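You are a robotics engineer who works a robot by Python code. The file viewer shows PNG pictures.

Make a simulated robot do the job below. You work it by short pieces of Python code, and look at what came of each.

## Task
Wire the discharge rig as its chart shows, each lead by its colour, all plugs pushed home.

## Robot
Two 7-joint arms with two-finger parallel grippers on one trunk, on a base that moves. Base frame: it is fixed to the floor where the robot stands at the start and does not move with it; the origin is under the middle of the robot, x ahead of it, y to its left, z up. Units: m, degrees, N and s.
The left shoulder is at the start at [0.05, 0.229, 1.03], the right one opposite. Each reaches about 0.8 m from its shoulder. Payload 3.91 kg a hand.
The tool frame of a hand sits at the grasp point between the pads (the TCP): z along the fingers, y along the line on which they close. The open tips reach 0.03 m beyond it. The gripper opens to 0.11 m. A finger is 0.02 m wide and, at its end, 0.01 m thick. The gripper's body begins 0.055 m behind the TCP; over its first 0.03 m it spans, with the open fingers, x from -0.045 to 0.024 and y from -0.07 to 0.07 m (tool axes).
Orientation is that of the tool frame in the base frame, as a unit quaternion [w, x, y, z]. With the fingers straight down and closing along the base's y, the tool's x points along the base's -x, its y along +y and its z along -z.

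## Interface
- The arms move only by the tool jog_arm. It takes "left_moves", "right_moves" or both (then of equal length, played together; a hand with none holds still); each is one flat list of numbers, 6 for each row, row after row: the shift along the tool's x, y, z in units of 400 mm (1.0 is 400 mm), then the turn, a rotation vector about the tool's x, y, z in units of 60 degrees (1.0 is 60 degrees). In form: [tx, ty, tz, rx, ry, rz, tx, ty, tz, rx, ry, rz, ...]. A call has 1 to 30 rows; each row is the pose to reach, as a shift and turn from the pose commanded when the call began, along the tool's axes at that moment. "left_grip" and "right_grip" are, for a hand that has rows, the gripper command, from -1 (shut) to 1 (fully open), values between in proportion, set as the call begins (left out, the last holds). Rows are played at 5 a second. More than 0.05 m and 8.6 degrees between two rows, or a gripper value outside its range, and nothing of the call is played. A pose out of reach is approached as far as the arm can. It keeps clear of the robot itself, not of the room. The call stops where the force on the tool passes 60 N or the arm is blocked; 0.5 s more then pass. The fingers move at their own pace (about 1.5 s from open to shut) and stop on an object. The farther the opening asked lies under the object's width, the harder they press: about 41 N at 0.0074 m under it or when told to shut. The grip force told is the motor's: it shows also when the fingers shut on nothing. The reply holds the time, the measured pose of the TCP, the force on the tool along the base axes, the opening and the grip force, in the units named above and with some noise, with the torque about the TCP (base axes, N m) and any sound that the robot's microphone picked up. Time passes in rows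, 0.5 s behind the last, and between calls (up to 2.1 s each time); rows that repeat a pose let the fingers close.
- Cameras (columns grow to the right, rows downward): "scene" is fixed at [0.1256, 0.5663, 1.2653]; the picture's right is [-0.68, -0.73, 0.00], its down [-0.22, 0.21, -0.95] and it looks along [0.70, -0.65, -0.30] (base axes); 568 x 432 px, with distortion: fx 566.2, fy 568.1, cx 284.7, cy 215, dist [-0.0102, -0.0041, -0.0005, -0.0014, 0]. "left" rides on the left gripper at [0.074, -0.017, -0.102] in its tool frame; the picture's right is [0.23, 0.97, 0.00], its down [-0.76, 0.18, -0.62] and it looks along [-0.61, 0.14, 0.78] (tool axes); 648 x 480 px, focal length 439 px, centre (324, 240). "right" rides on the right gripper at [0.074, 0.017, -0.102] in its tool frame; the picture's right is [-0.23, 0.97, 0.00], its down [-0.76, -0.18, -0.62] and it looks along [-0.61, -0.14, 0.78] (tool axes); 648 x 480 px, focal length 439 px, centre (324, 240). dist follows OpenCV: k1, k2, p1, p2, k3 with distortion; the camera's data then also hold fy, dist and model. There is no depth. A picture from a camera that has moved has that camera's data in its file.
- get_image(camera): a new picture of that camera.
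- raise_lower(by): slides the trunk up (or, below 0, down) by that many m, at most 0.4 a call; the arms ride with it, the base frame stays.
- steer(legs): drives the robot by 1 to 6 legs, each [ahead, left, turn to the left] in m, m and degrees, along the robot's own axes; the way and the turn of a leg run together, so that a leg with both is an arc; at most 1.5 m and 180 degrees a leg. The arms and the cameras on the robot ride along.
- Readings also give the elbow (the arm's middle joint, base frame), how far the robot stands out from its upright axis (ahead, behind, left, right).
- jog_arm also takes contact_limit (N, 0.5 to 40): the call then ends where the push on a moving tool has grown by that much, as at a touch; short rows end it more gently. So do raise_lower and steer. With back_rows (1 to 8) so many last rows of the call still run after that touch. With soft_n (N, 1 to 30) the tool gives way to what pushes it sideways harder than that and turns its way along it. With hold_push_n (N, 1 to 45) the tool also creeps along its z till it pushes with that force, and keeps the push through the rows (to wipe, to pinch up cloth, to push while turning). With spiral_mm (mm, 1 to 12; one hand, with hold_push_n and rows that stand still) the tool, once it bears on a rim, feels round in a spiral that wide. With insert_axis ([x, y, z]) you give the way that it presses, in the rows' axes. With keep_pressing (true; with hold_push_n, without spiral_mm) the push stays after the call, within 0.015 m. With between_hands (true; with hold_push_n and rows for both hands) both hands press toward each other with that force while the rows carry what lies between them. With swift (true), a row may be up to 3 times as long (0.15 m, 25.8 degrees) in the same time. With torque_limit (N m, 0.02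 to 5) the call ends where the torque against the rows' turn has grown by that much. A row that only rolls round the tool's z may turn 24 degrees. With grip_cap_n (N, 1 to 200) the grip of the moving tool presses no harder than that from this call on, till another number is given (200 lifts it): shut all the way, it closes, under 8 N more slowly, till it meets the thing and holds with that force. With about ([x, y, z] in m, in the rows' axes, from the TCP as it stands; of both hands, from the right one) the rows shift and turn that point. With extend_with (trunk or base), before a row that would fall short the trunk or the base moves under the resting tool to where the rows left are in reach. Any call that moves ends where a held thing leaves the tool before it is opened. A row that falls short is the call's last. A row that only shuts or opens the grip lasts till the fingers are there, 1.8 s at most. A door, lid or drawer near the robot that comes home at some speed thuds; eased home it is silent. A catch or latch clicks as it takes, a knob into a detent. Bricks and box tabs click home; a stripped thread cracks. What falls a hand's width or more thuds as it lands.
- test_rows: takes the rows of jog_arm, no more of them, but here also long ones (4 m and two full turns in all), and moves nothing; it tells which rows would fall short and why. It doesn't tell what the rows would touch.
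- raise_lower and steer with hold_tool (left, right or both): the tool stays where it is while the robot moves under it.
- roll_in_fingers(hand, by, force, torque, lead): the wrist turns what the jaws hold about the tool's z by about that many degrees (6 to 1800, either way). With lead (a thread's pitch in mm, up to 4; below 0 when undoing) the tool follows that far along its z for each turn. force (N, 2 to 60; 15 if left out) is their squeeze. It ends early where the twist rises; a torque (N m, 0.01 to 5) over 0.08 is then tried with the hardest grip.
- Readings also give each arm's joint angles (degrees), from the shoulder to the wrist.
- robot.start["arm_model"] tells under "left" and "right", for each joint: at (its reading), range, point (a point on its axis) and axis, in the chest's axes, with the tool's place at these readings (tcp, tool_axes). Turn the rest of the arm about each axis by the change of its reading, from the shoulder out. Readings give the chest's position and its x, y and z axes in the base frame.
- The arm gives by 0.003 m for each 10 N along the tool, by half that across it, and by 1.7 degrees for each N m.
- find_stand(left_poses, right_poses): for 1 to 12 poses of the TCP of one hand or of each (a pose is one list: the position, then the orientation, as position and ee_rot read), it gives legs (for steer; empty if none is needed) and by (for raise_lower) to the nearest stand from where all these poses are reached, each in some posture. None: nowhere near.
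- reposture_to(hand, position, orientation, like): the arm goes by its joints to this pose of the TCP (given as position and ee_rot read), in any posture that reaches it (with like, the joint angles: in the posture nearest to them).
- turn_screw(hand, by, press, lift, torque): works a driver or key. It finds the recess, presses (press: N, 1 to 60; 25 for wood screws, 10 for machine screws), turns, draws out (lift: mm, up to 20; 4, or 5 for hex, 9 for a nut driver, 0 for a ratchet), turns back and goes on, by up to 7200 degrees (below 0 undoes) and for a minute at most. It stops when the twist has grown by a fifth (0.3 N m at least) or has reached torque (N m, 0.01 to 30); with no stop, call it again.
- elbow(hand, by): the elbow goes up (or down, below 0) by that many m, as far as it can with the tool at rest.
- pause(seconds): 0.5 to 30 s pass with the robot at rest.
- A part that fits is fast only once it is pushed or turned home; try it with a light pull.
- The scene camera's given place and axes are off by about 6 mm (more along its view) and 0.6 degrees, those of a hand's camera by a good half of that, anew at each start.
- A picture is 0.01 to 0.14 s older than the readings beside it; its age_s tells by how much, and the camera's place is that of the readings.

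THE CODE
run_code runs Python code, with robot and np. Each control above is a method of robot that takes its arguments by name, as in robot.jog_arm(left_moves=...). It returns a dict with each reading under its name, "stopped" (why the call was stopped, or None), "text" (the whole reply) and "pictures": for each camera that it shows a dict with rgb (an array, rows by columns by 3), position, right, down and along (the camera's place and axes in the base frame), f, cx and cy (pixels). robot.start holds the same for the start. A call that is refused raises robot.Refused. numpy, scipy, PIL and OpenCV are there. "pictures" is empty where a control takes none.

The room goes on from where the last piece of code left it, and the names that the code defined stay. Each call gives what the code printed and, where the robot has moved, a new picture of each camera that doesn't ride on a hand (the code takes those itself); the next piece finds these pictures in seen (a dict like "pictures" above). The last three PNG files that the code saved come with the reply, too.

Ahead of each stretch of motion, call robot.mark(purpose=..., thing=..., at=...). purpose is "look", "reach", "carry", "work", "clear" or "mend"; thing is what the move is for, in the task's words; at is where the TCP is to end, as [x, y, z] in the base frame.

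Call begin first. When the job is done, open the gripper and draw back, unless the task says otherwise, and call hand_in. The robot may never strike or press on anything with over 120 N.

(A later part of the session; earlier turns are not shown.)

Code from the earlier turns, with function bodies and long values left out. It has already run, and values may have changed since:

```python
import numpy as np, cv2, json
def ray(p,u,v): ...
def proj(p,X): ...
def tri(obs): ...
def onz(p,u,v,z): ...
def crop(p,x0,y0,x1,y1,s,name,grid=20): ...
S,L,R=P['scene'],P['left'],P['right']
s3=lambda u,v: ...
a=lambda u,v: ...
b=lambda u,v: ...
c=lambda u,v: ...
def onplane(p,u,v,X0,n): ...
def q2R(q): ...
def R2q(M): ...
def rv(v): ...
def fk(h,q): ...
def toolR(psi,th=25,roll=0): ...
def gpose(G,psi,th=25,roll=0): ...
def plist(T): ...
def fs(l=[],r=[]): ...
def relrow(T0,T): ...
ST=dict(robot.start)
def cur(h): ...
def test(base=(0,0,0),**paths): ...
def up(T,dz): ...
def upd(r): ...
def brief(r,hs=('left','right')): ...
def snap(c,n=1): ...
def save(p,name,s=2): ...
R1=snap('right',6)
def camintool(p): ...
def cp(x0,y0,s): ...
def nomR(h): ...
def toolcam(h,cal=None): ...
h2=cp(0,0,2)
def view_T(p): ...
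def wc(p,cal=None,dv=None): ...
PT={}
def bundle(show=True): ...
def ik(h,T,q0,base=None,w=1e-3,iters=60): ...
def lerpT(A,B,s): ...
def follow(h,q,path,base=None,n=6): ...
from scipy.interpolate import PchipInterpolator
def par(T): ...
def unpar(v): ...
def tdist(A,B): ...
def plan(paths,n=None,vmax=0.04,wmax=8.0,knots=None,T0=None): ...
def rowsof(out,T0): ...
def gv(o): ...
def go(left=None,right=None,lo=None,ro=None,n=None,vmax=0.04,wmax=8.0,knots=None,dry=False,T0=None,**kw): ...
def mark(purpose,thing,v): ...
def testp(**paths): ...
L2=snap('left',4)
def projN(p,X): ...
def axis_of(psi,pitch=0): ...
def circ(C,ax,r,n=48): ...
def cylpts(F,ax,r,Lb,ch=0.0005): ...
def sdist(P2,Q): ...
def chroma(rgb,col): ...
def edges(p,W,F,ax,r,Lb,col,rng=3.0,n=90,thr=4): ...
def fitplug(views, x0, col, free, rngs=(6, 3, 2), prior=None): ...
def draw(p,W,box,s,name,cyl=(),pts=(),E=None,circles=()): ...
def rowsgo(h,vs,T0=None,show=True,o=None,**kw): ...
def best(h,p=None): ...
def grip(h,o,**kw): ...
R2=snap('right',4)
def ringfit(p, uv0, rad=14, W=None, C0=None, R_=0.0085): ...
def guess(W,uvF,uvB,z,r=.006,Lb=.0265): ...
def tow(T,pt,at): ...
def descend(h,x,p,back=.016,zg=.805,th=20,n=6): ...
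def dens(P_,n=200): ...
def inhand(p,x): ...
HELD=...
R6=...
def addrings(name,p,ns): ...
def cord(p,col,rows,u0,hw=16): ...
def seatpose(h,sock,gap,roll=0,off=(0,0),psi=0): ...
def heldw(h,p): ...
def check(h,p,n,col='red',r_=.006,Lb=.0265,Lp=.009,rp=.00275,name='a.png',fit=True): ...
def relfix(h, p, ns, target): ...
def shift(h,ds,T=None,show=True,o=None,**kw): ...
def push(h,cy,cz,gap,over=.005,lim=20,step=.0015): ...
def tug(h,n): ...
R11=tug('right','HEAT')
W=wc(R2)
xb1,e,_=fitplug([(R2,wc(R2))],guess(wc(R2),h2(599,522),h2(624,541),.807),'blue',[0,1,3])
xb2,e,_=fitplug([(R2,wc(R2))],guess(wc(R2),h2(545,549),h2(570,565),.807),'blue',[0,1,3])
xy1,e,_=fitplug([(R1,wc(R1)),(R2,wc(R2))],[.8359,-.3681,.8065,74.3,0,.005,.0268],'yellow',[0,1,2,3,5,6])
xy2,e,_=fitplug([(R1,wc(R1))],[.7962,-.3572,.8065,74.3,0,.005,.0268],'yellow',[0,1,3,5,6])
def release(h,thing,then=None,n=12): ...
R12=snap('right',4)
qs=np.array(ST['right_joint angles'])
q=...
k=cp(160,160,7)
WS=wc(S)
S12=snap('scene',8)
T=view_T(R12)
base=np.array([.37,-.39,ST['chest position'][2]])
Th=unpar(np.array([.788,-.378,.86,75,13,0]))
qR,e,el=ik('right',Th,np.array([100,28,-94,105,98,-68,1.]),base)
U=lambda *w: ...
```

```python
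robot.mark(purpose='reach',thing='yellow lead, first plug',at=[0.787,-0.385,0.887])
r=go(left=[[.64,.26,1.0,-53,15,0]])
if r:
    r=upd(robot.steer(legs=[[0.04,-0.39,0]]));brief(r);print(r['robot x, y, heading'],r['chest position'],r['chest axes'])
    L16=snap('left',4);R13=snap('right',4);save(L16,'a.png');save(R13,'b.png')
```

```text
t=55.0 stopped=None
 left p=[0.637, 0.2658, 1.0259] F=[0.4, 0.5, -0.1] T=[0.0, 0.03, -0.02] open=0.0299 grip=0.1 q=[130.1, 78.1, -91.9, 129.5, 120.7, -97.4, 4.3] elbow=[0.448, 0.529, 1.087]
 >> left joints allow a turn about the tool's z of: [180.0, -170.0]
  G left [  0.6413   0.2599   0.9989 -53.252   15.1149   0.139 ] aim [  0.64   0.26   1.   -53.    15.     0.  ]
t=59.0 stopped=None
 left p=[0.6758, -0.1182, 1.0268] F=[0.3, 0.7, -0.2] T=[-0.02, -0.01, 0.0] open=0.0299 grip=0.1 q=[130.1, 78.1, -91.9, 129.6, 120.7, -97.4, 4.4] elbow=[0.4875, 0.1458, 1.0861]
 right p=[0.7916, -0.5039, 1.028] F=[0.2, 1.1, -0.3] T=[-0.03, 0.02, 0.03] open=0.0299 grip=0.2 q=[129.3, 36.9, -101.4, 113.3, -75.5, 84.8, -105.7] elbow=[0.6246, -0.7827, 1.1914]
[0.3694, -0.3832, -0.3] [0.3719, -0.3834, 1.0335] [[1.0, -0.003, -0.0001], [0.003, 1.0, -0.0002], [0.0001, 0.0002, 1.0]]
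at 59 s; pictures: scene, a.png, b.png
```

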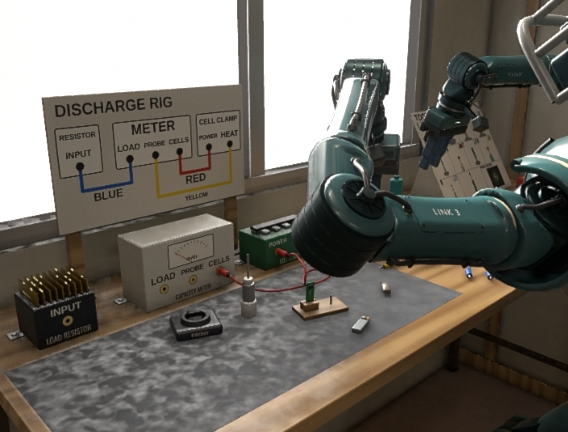

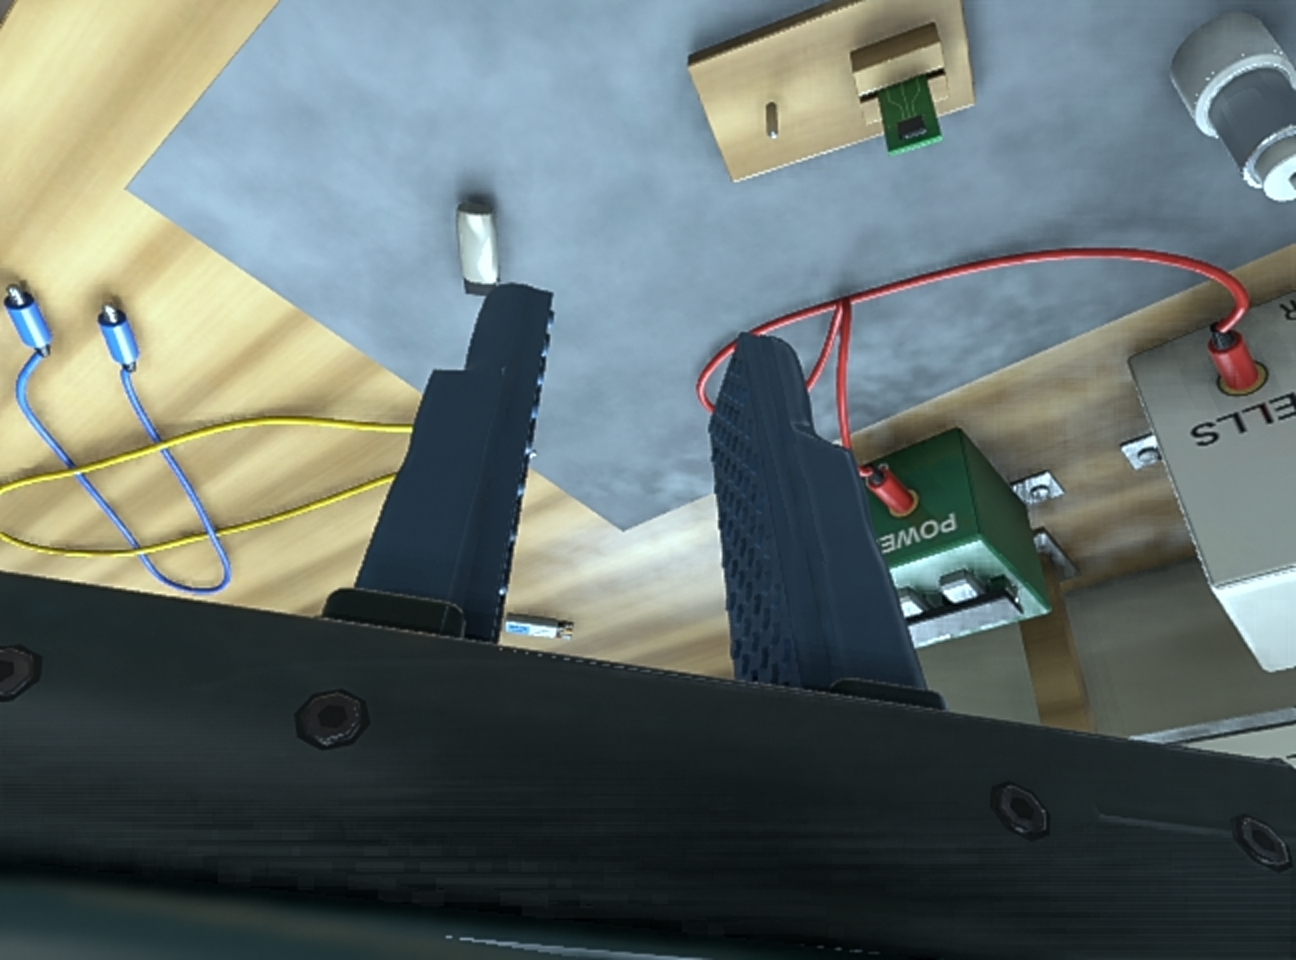

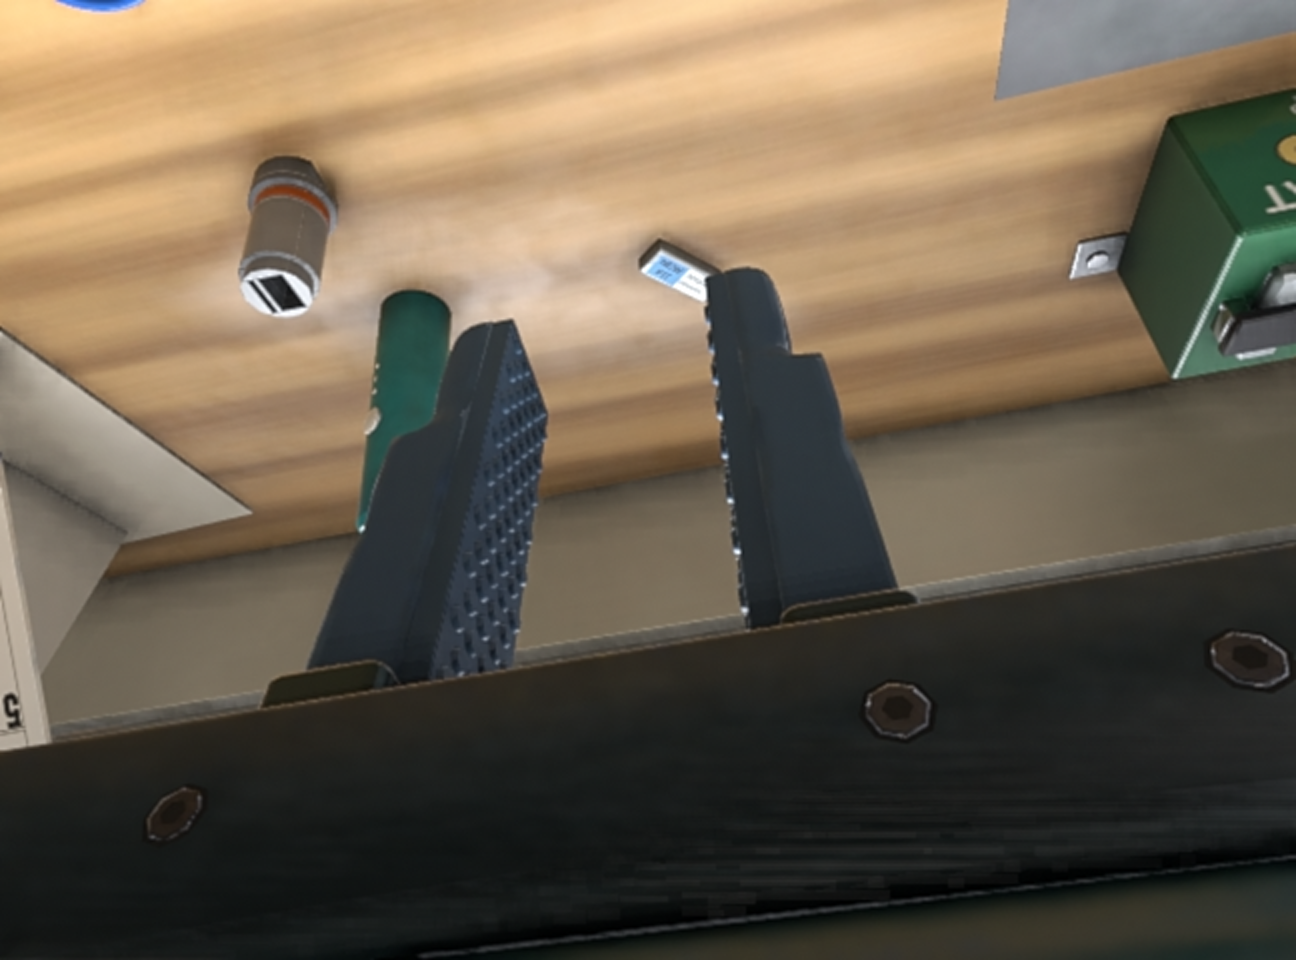

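```python
Th=unpar(np.array([.789,-.376,.868,75,15,0]))
qR,e,el=ik('right',Th,qR);print(qR,e)
qs=np.array(ST['right_joint angles']);base=np.array(ST['chest position'])
print([ (fk('right',qs+(qR-qs)*s)[0]+base).round(2).tolist() for s in np.linspace(0,1,7)])
mark('reach','yellow lead, first plug',[.791,-.373,.805,75,15,0])
r=upd(robot.reposture_to(hand='right',position=plist(Th)[:3],orientation=plist(Th)[3:],like=[float(v) for v in qR]));brief(r);print(par(cur('right')))
R14=snap('right',6);save(R14,'a.png')
```

```text
[101.9545  24.5266 -95.2862 105.9384  98.8524 -71.8579   5.9024] 1.0660514176790694e-06
[[0.79, -0.5, 1.03], [0.73, -0.39, 1.03], [0.72, -0.31, 1.09], [0.78, -0.28, 1.13], [0.86, -0.29, 1.09], [0.87, -0.33, 0.98], [0.79, -0.38, 0.9]]
t=64.0 stopped=None
 left p=[0.6758, -0.1185, 1.0269] F=[-0.3, -0.5, -1.0] T=[-0.02, 0.02, 0.01] open=0.0299 grip=0.0 q=[130.2, 78.1, -91.8, 129.5, 120.8, -97.5, 4.5] elbow=[0.4875, 0.1458, 1.0861]
 right p=[0.7874, -0.3839, 0.8942] F=[0.6, 1.0, 0.1] T=[-0.03, -0.01, 0.03] open=0.0299 grip=0.0 q=[100.3, 24.5, -93.3, 105.9, 97.6, -73.3, 6.1] elbow=[0.7071, -0.7221, 1.0814]
[ 0.7893 -0.3768  0.8672 74.9133 15.1677  0.0407]
at 64 s; pictures: scene, a.png
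```

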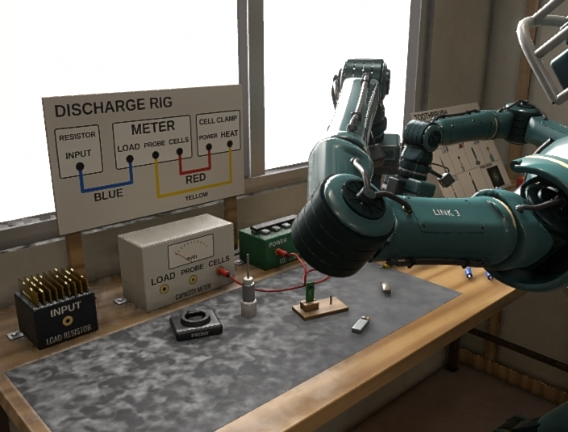

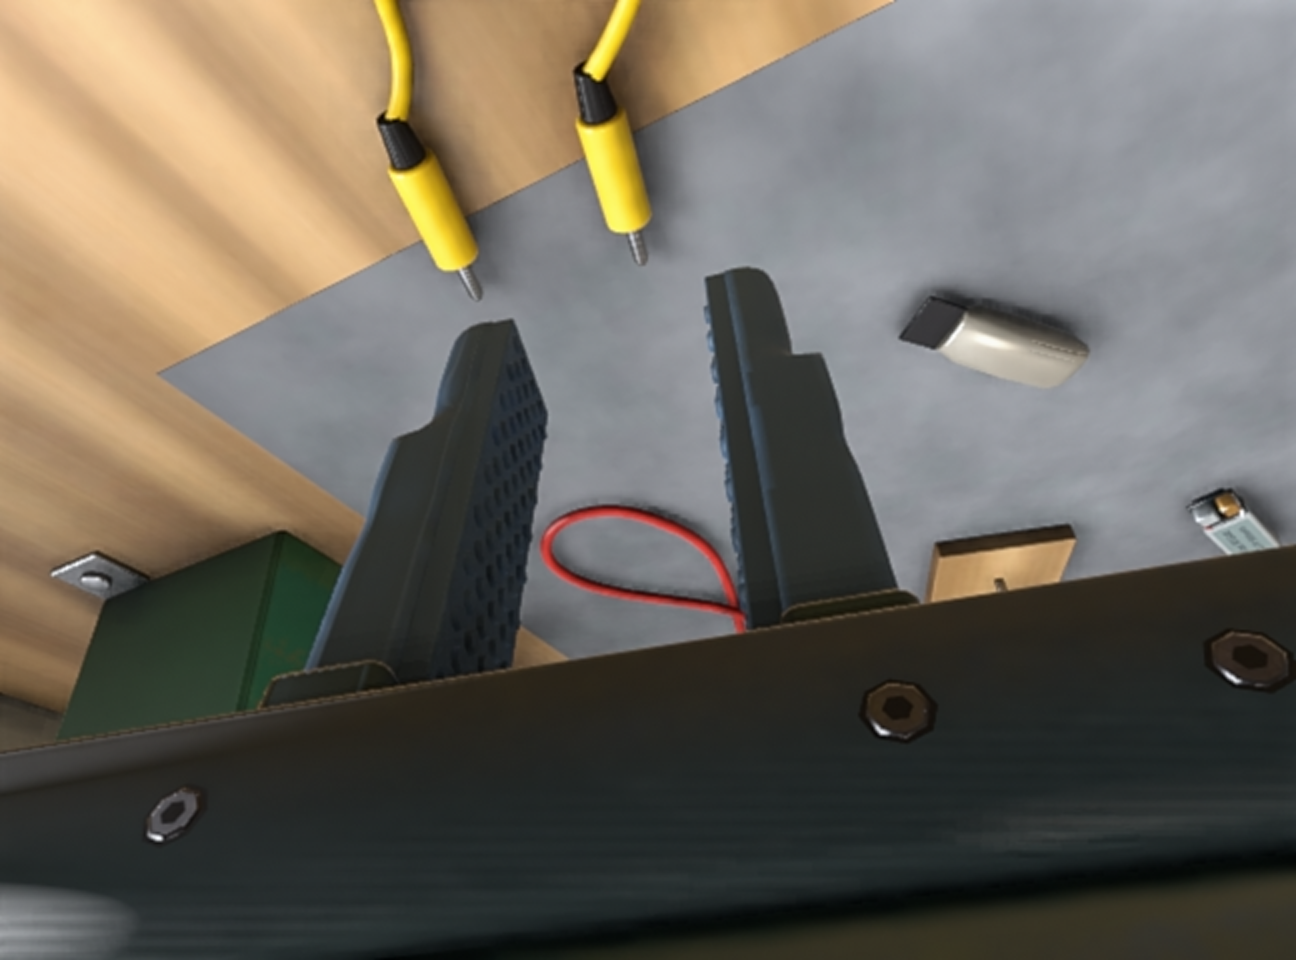

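```python
def chroma(rgb,col):
    f=rgb.astype(np.float32);r_,g_,b_=f[...,0],f[...,1],f[...,2]
    return {'red':r_-(g_+b_)/2,'blue':b_-(r_+g_)/2,'yellow':g_-b_}[col]
W=wc(R14);ZY=.8063
xy2,e,E=fitplug([(R14,W)],guess(W,h2(631,217),h2(601,120),ZY,.005,.027),'yellow',[0,1,3,5,6],rngs=(4,3,2));print(xy2,e)
xy1,e,_=fitplug([(R14,W)],guess(W,h2(457,253),h2(412,168),ZY,.005,.027),'yellow',[0,1,3,5,6],rngs=(4,3,2));print(xy1,e)
print('tips',onz(W,*h2(642,264),ZY),onz(W,*h2(479,299),ZY),PT['y2tip'],PT['y1tip'])
draw(R14,W,(170,20,350,165),7,'a.png',cyl=[(x[:3],axis_of(x[3]),x[5],x[6]) for x in(xy1,xy2)]+[(x[:3]+.014*axis_of(x[3]),axis_of(x[3]),.00175,.014) for x in(xy1,xy2)],E=E[0])
```

```text
[ 0.7945 -0.3573  0.8063 74.8504  0.      0.0051  0.0265] 0.12050292386797423
[ 0.8341 -0.3681  0.8063 74.7911  0.      0.0051  0.0263] 0.09683931910895893
tips [ 0.7979 -0.3442  0.8063] [ 0.8374 -0.3551  0.8063] [ 0.7996 -0.3442  0.8064] [ 0.839  -0.354   0.8077]
at 64 s; pictures: a.png
```

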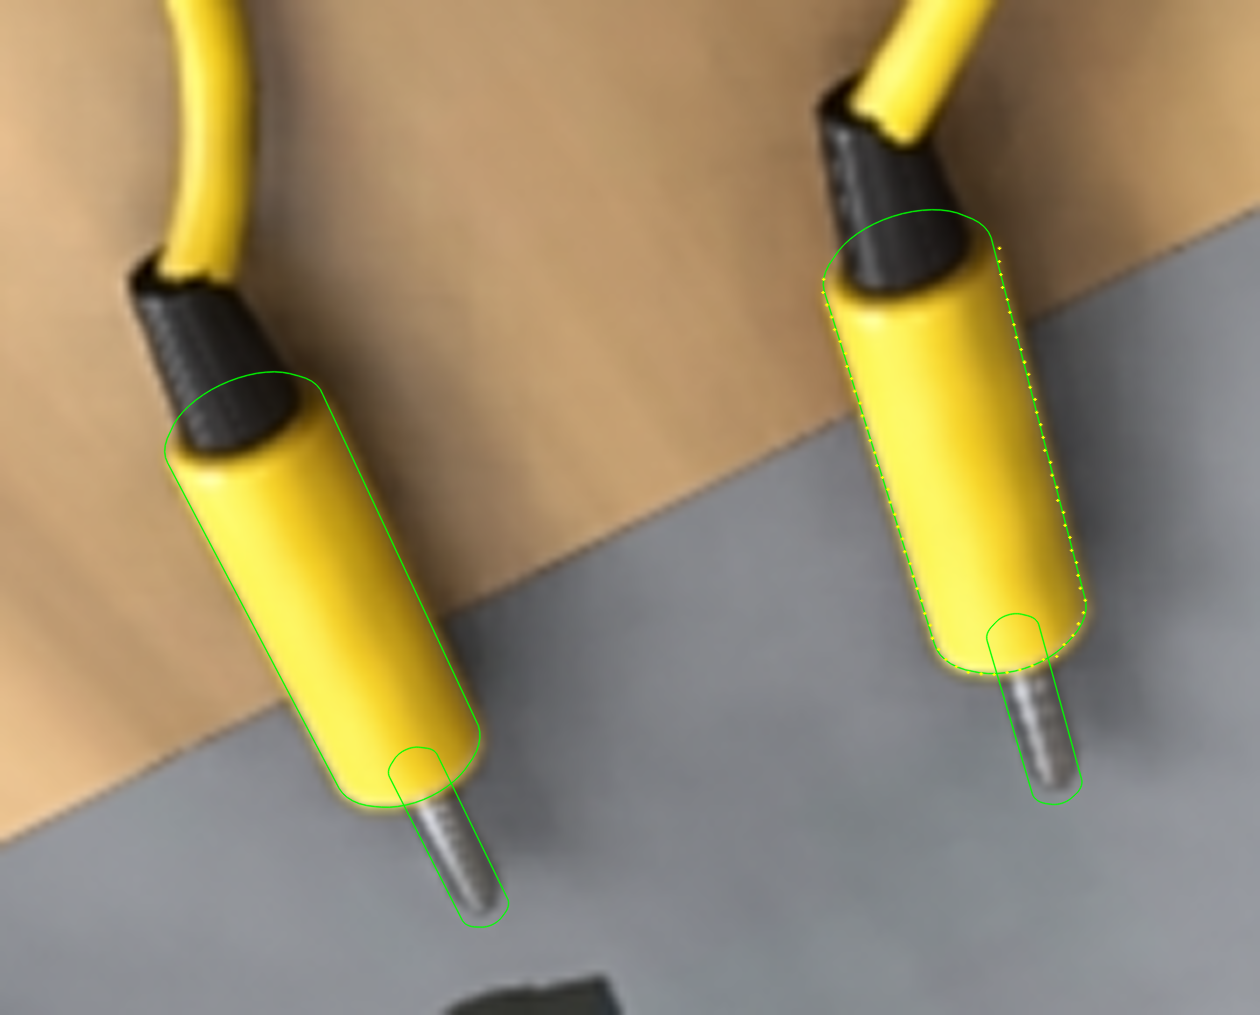

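```python
r=descend('right',xy2,R14,back=.015,zg=.8052,th=15,n=7)
R15=snap('right',6);W=wc(R15);print(par(view_T(R15)))
x,e,E=fitplug([(R15,W)],xy2,'yellow',[0,1,3],rngs=(6,4,3,2));print(x,e,inhand(R15,x))
x2,e,E=fitplug([(R15,W),(R14,wc(R14))],x,'yellow',[0,1,2,3,4],rngs=(4,3,2));print(x2,e,inhand(R15,x2))
draw(R15,W,(190,90,440,280),5,'a.png',cyl=[(x[:3],axis_of(x[3]),x[5],x[6]),(x[:3]+.014*axis_of(x[3]),axis_of(x[3]),.00175,.014)])
```

```text
from [ 0.789  -0.377   0.8677 74.953  15.1838 -0.0141] to [ 0.7906 -0.3717  0.8052 74.8504 15.      0.    ]
t=65.7 stopped=None
 right p=[0.788, -0.3764, 0.8323] F=[-0.7, 0.3, -0.3] T=[-0.01, 0.01, 0.01] open=0.0299 grip=0.1 q=[93.9, 22.9, -97.4, 105.0, 90.3, -68.7, 7.1] elbow=[0.7114, -0.7165, 1.0488]
 >> right joints allow a turn about the tool's z of: [160.0, -180.0]
  G [ 0.7898 -0.3695  0.8052 74.9287 14.828  -0.0765] aim [ 0.7906 -0.3717  0.8052 74.8504 15.      0.    ]
[ 0.7907 -0.3699  0.8057 74.9695 14.82   -0.142 ]
[ 0.7961 -0.3548  0.8063 75.0431  0.      0.0051  0.0265] 0.1719816031736343 (array([-0.0155, -0.0012,  0.0315]), array([-0.9667,  0.0013,  0.2558]))
[ 0.7931 -0.3611  0.8114 73.6515 -6.1898  0.0051  0.0265] 0.4909391459115895 (array([-0.0103,  0.    ,  0.0248]), array([-0.9333, -0.0231,  0.3584]))
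at 66 s; pictures: scene, a.png
```

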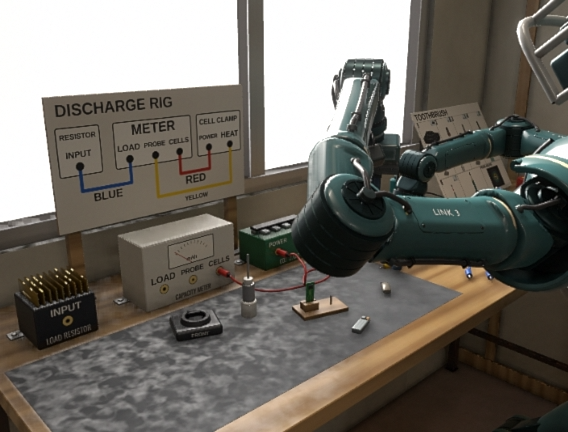

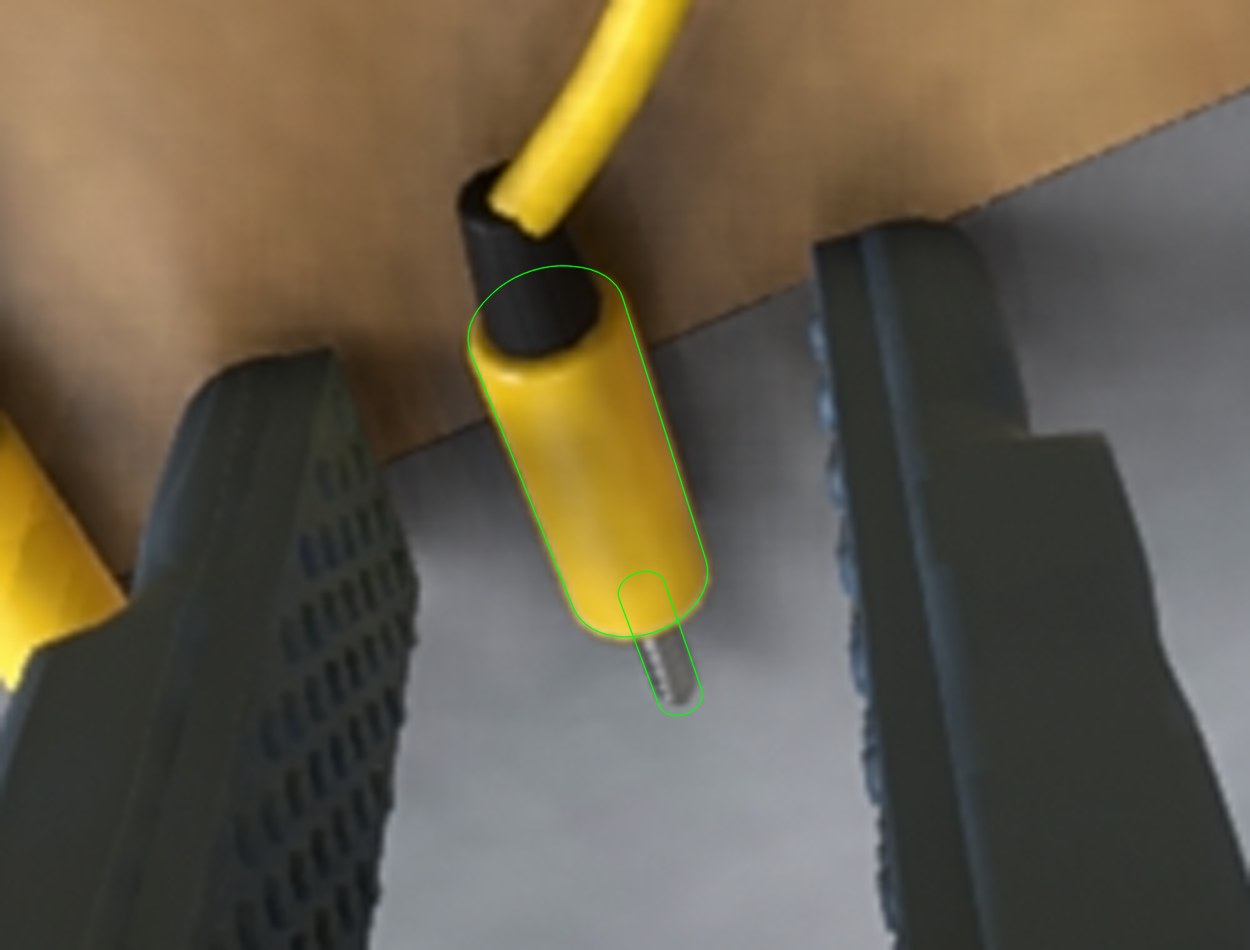

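```python
d=np.array([0,0,-.0012])-.0008*cur('right')[1][:,1]
r=shift('right',[d]*3,o=0)
R16=snap('right',6);W=wc(R16);print(par(view_T(R16)))
x,e,E=fitplug([(R16,W)],x,'yellow',[0,1,3],rngs=(4,3,2));print(x,e,inhand(R16,x))
draw(R16,W,(230,100,400,260),6,'a.png',cyl=[(x[:3],axis_of(x[3]),x[5],x[6]),(x[:3]+.014*axis_of(x[3]),axis_of(x[3]),.00175,.014)],E=E[0])
```

```text
t=66.4 stopped=None
 right p=[0.7893, -0.379, 0.8327] F=[-0.2, -0.2, 2.5] T=[0.05, 0.0, 0.03] open=0.0091 grip=40.6 q=[93.9, 23.0, -97.4, 104.9, 90.2, -68.6, 6.9] elbow=[0.7153, -0.7164, 1.0475]
 >> right joints allow a turn about the tool's z of: [160.0, -170.0]
  G [ 0.7911 -0.3721  0.8056 75.0188 14.8191 -0.0647]
[ 0.7914 -0.3719  0.8058 74.9864 14.8145 -0.0952]
[ 0.7961 -0.3555  0.8063 74.8176  0.      0.0051  0.0265] 0.2360781954189406 (array([-0.0166, -0.0003,  0.0319]), array([-0.9668, -0.0029,  0.2557]))
at 66 s; pictures: scene, a.png
```

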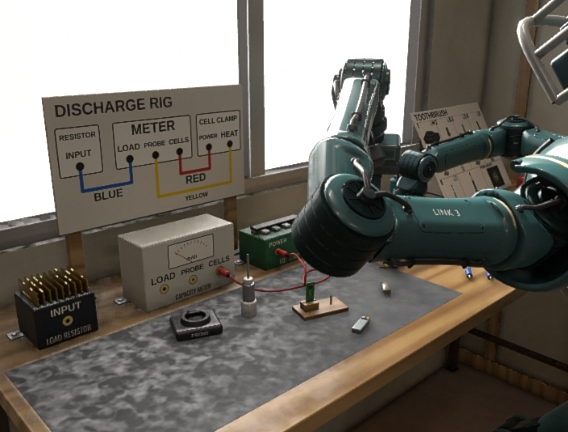

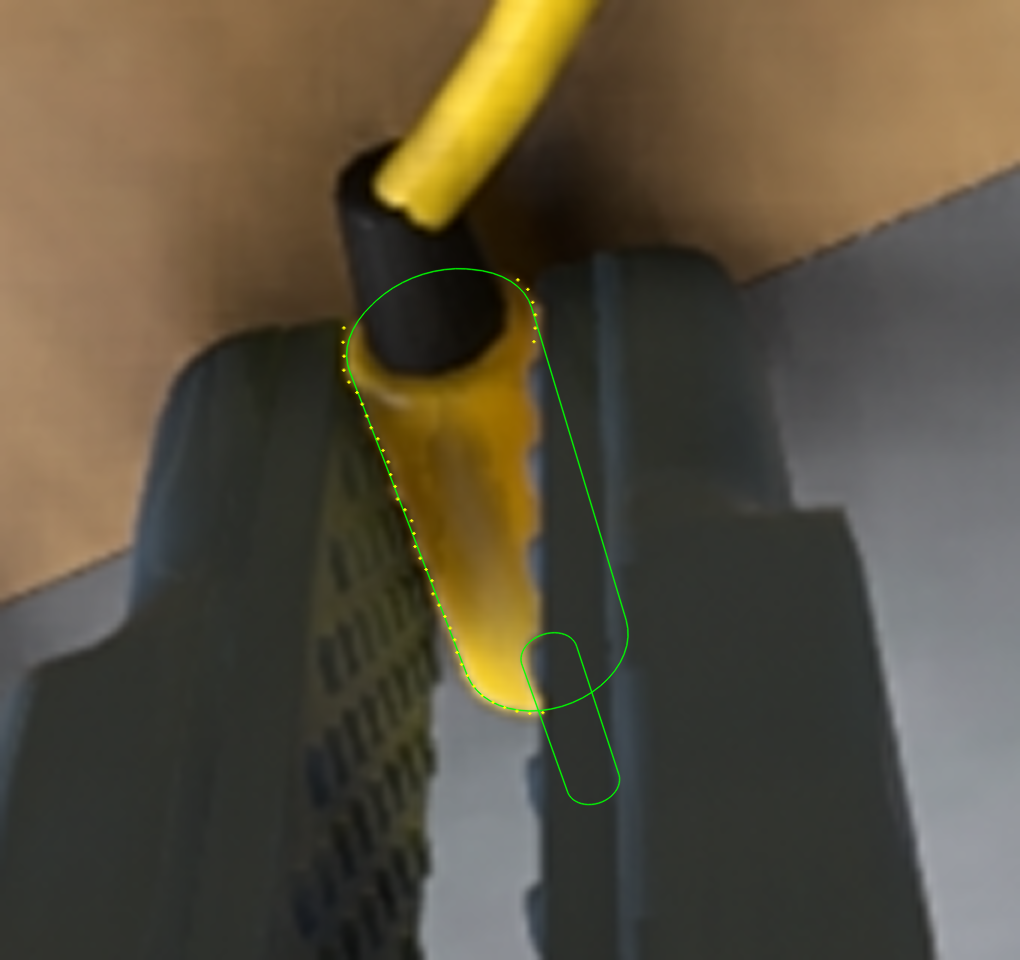

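```python
def setheld(h,p,x,col,dz):
    x=x.copy();x[2]=par(view_T(p))[2]+dz;x[4]=0
    x,e,E=fitplug([(p,wc(p))],x,col,[0,1,3],rngs=(6,4,3,2));pt,at=inhand(p,x);print(x,e,pt,at);at[1]=0;HELD[h]=(pt,at/np.linalg.norm(at));return x,E
x[:3]-=.0015*axis_of(x[3])
setheld('right',R16,x,'yellow',.0018)
gb=np.array([*(xb1[:3]-.013*axis_of(xb1[3])),xb1[3]-180,10,0]);gb[2]=.805;print(gb)
mark('carry','yellow lead, first plug, lifted off the blue lead',[.72,-.70,1.10,45,15,0])
r=go(right=[[.786,-.388,.875,75,15,0],[.755,-.51,1.0,64,15,0],[.72,-.70,1.10,45,15,0]],left=[[.678,-.14,1.0,-53,15,0],[.668,-.25,.97,-53,13,0],gb+[0,0,.05,0,0,0]],knots={'right':[.18,.55,1],'left':[.18,.55,1]},vmax=.028)
if r:
    L17=snap('left',6);R17=snap('right',4);save(L17,'a.png');save(R17,'b.png')
```

```text
[ 0.7954 -0.357   0.8076 74.8116  0.      0.0051  0.0265] 0.24466834656661263 [-0.0154  0.      0.0302] [-0.9668 -0.0031  0.2557]
[  0.6526  -0.4547   0.805  -52.4625  10.       0.    ]
t=70.9 stopped=None
 left p=[0.6501, -0.449, 0.8821] F=[0.3, -0.3, 0.1] T=[-0.01, -0.02, 0.01] open=0.0299 grip=0.0 q=[116.4, 4.9, -102.2, 119.8, 100.1, -64.1, 59.8] elbow=[0.7009, -0.1499, 1.1723]
 right p=[0.7139, -0.7048, 1.1262] F=[0.0, -0.5, -0.3] T=[0.04, 0.01, -0.02] open=0.0091 grip=41.0 q=[124.8, 69.8, -75.5, 106.2, 119.4, -114.9, 3.5] elbow=[0.5209, -0.8992, 1.1095]
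 >> left joints allow a turn about the tool's z of: [230.0, -150.0]
 >> right joints allow a turn about the tool's z of: [170.0, -170.0]
  G left [  0.653   -0.4529   0.8545 -52.5684  10.0081   0.0492] aim [  0.6526  -0.4547   0.855  -52.4625  10.       0.    ]
  G right [ 0.719  -0.6997  1.0991 44.96   14.9422 -0.0367] aim [ 0.72 -0.7   1.1  45.   15.    0.  ]
at 71 s; pictures: scene, a.png, b.png
```

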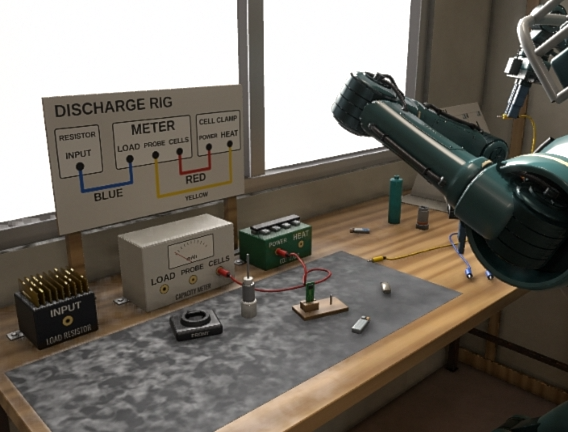

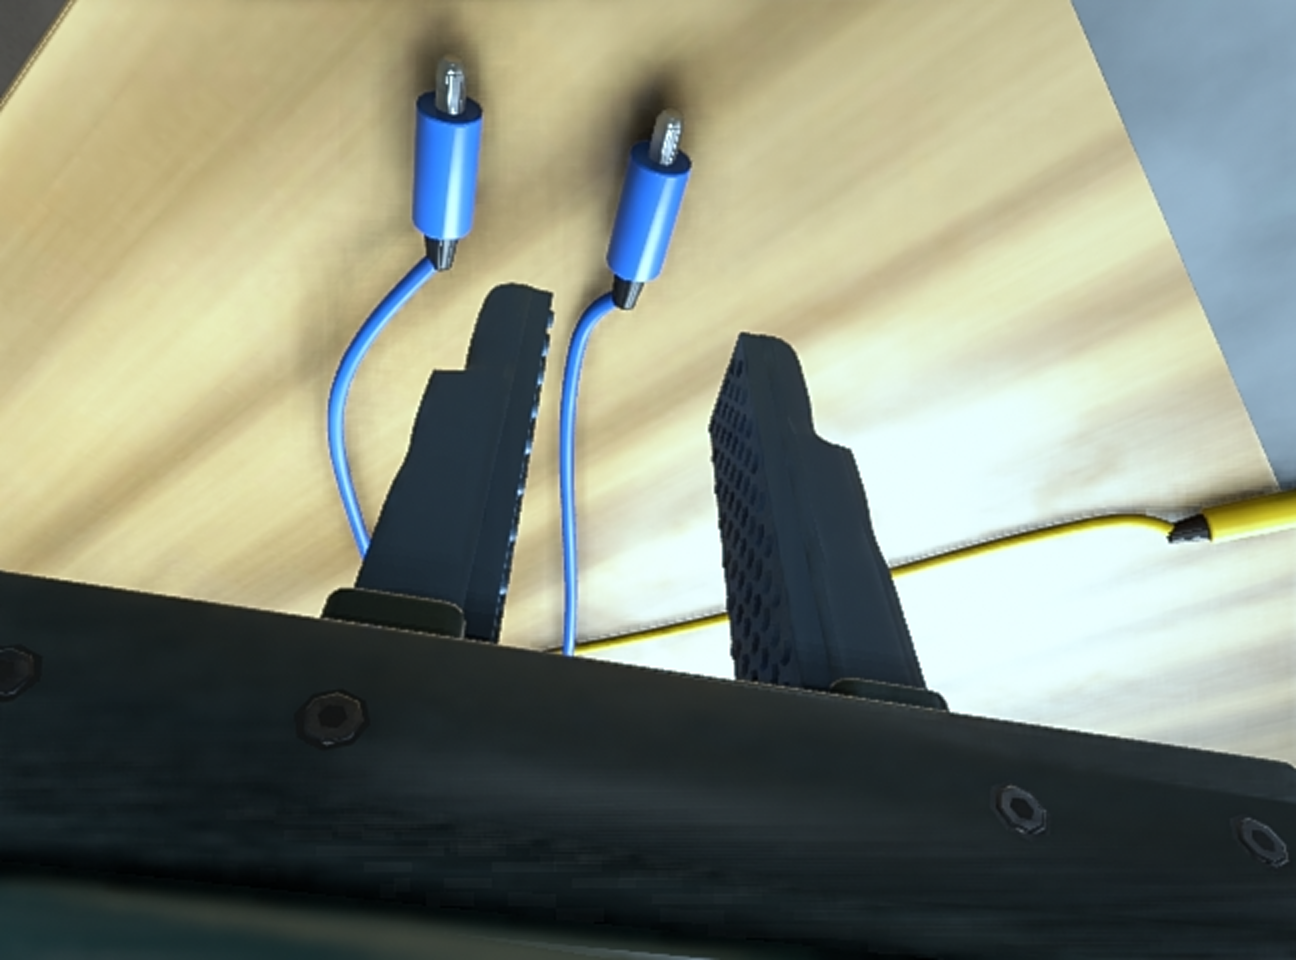

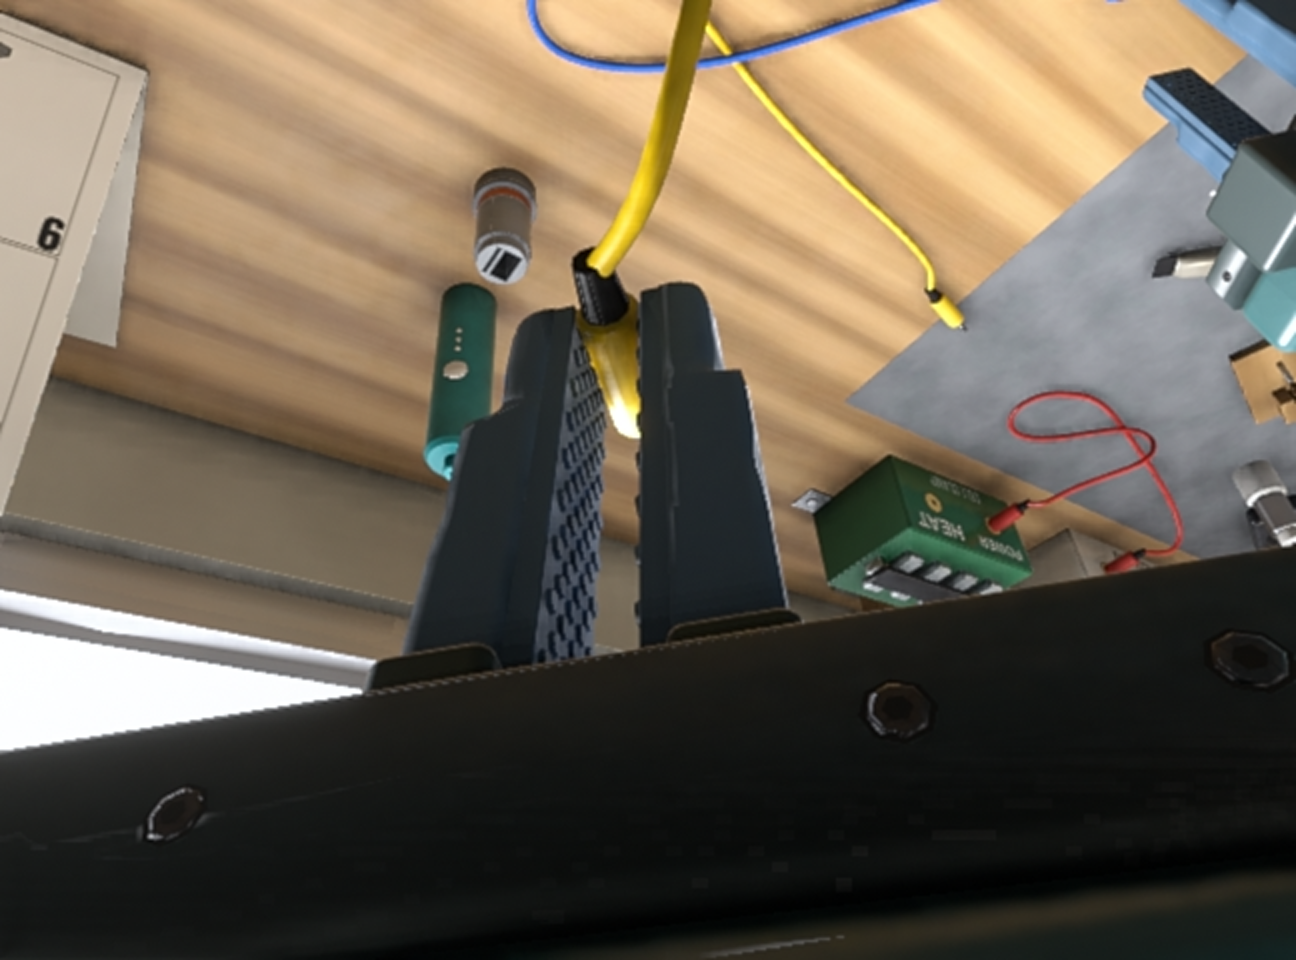

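```python
W=wc(L17)
x,e,E=fitplug([(L17,W)],guess(W,h2(661,160),h2(633,262),.8072),'blue',[0,1,3],rngs=(5,3,2));print(x,e,xb1)
xb2n,e,E=fitplug([(L17,W)],guess(W,h2(450,108),h2(443,222),.8072),'blue',[0,1,3],rngs=(5,3,2));print(xb2n,e,xb2)
T0=view_T(L17);v0=par(T0);g=np.array([*(x[:3]-.013*axis_of(x[3])),x[3]-180,10,0]);g[2]=.8057
mark('reach','blue lead, plug hooked round the yellow lead',g)
ss=1-(1-np.linspace(0,1,7)[1:])**2
r=rowsgo('left',[v0+(g-v0)*s for s in ss],T0)
L18=snap('left',4);crop(L18,200,90,440,280,4,'a.png')
x3,e,E=fitplug([(L18,wc(L18))],x,'blue',[0,1,3],rngs=(6,4,3,2));print(x3,e,inhand(L18,x3))
```

```text
[  0.6448  -0.4427   0.8072 127.5664   0.       0.006    0.0265] 0.12387177614021994 [  0.6447  -0.4444   0.807  127.5375   0.       0.006    0.0265]
[  0.6122  -0.4676   0.8072 127.3428   0.       0.006    0.0265] 0.119398402073017 [  0.612   -0.4699   0.807  127.3952   0.       0.006    0.0265]
t=72.2 stopped=None
 left p=[0.6508, -0.4512, 0.8349] F=[0.6, 0.7, -0.6] T=[0.02, -0.04, -0.01] open=0.0299 grip=0.1 q=[112.8, 2.0, -108.5, 119.7, 92.8, -59.4, 63.4] elbow=[0.7126, -0.1674, 1.1487]
 >> left joints allow a turn about the tool's z of: [230.0, -110.0]
  G [  0.6537  -0.4551   0.8073 -52.5684  10.0081   0.0492] aim [  0.6527  -0.453    0.8057 -52.4336  10.       0.    ]
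[  0.6447  -0.4427   0.8072 127.6861   0.       0.006    0.0265] 0.20100320206557853 (array([0.015 , 0.0005, 0.0248]), array([ 0.9849, -0.0034, -0.1731]))
at 72 s; pictures: scene, a.png
```

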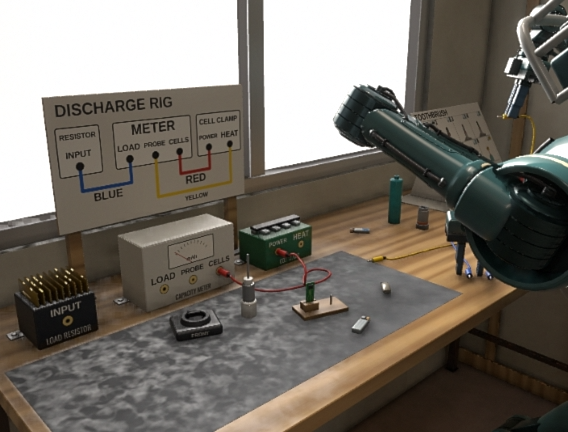

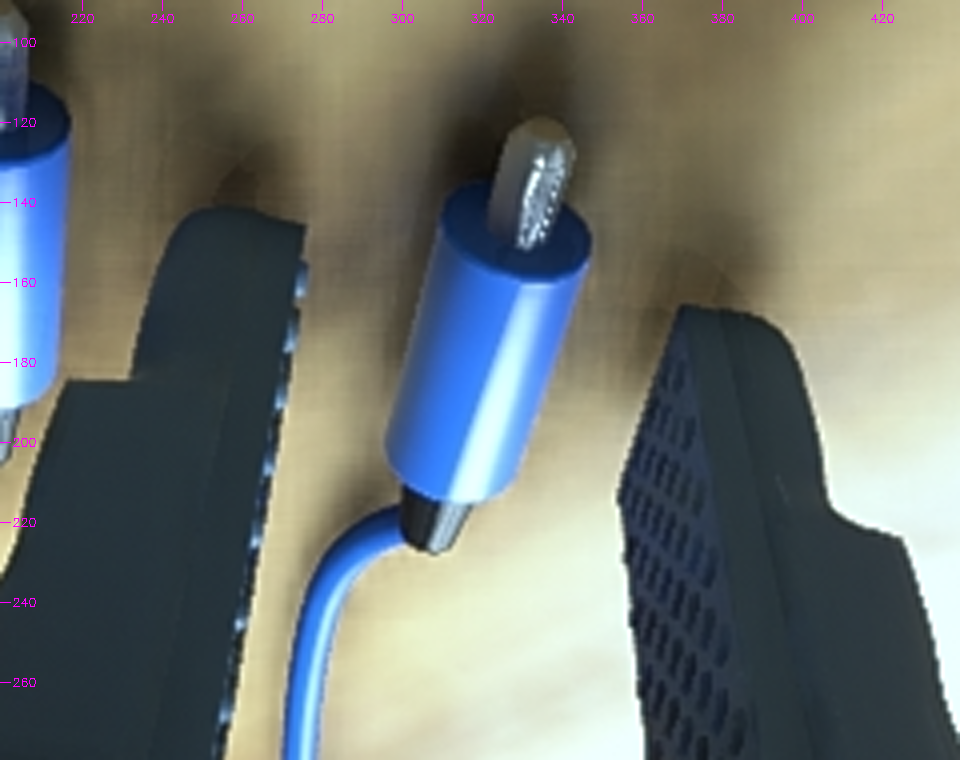

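```python
r=shift('left',[[0,0,-.002]]*3,o=0)
if .009<ST['left_opening']<.013:
    zp=par(view_T(snap('left')))[2];print(zp)
    e=[.898,-.448,max(zp,.8055)+.0005,-100,10,0]
    mark('carry','blue lead, plug passed over the yellow lead',e)
    r=go(left=[[.665,-.458,.85,-54,10,0],[.775,-.465,.915,-78,10,0],[.885,-.452,.855,-98,10,0],e],vmax=.028)
    L19=snap('left',4);R18=snap('right',4);save(L19,'a.png');save(R18,'b.png')
```

```text
t=72.9 stopped=None
 left p=[0.6505, -0.4513, 0.8306] F=[0.4, 0.1, -0.6] T=[0.02, -0.01, 0.0] open=0.0111 grip=40.7 q=[112.6, 1.8, -108.8, 119.6, 92.4, -59.2, 63.6] elbow=[0.7113, -0.1664, 1.1481]
 >> left joints allow a turn about the tool's z of: [230.0, -110.0]
  G [  0.6534  -0.4552   0.803  -52.5684  10.0081   0.0492]
0.8034128806832047
t=76.4 stopped=None
 left p=[0.8983, -0.4401, 0.8346] F=[0.5, 0.6, -0.6] T=[0.01, 0.01, -0.02] open=0.0111 grip=41.0 q=[94.4, 2.1, -100.1, 61.4, 105.5, -76.2, -42.6] elbow=[0.7326, -0.165, 1.05]
 >> left joints allow a turn about the tool's z of: [130.0, -220.0]
  G left [  0.8975  -0.4448   0.807  -99.9358   9.8548   0.0391] aim [   0.898   -0.448    0.806 -100.      10.       0.   ]
at 76 s; pictures: scene, a.png, b.png
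```

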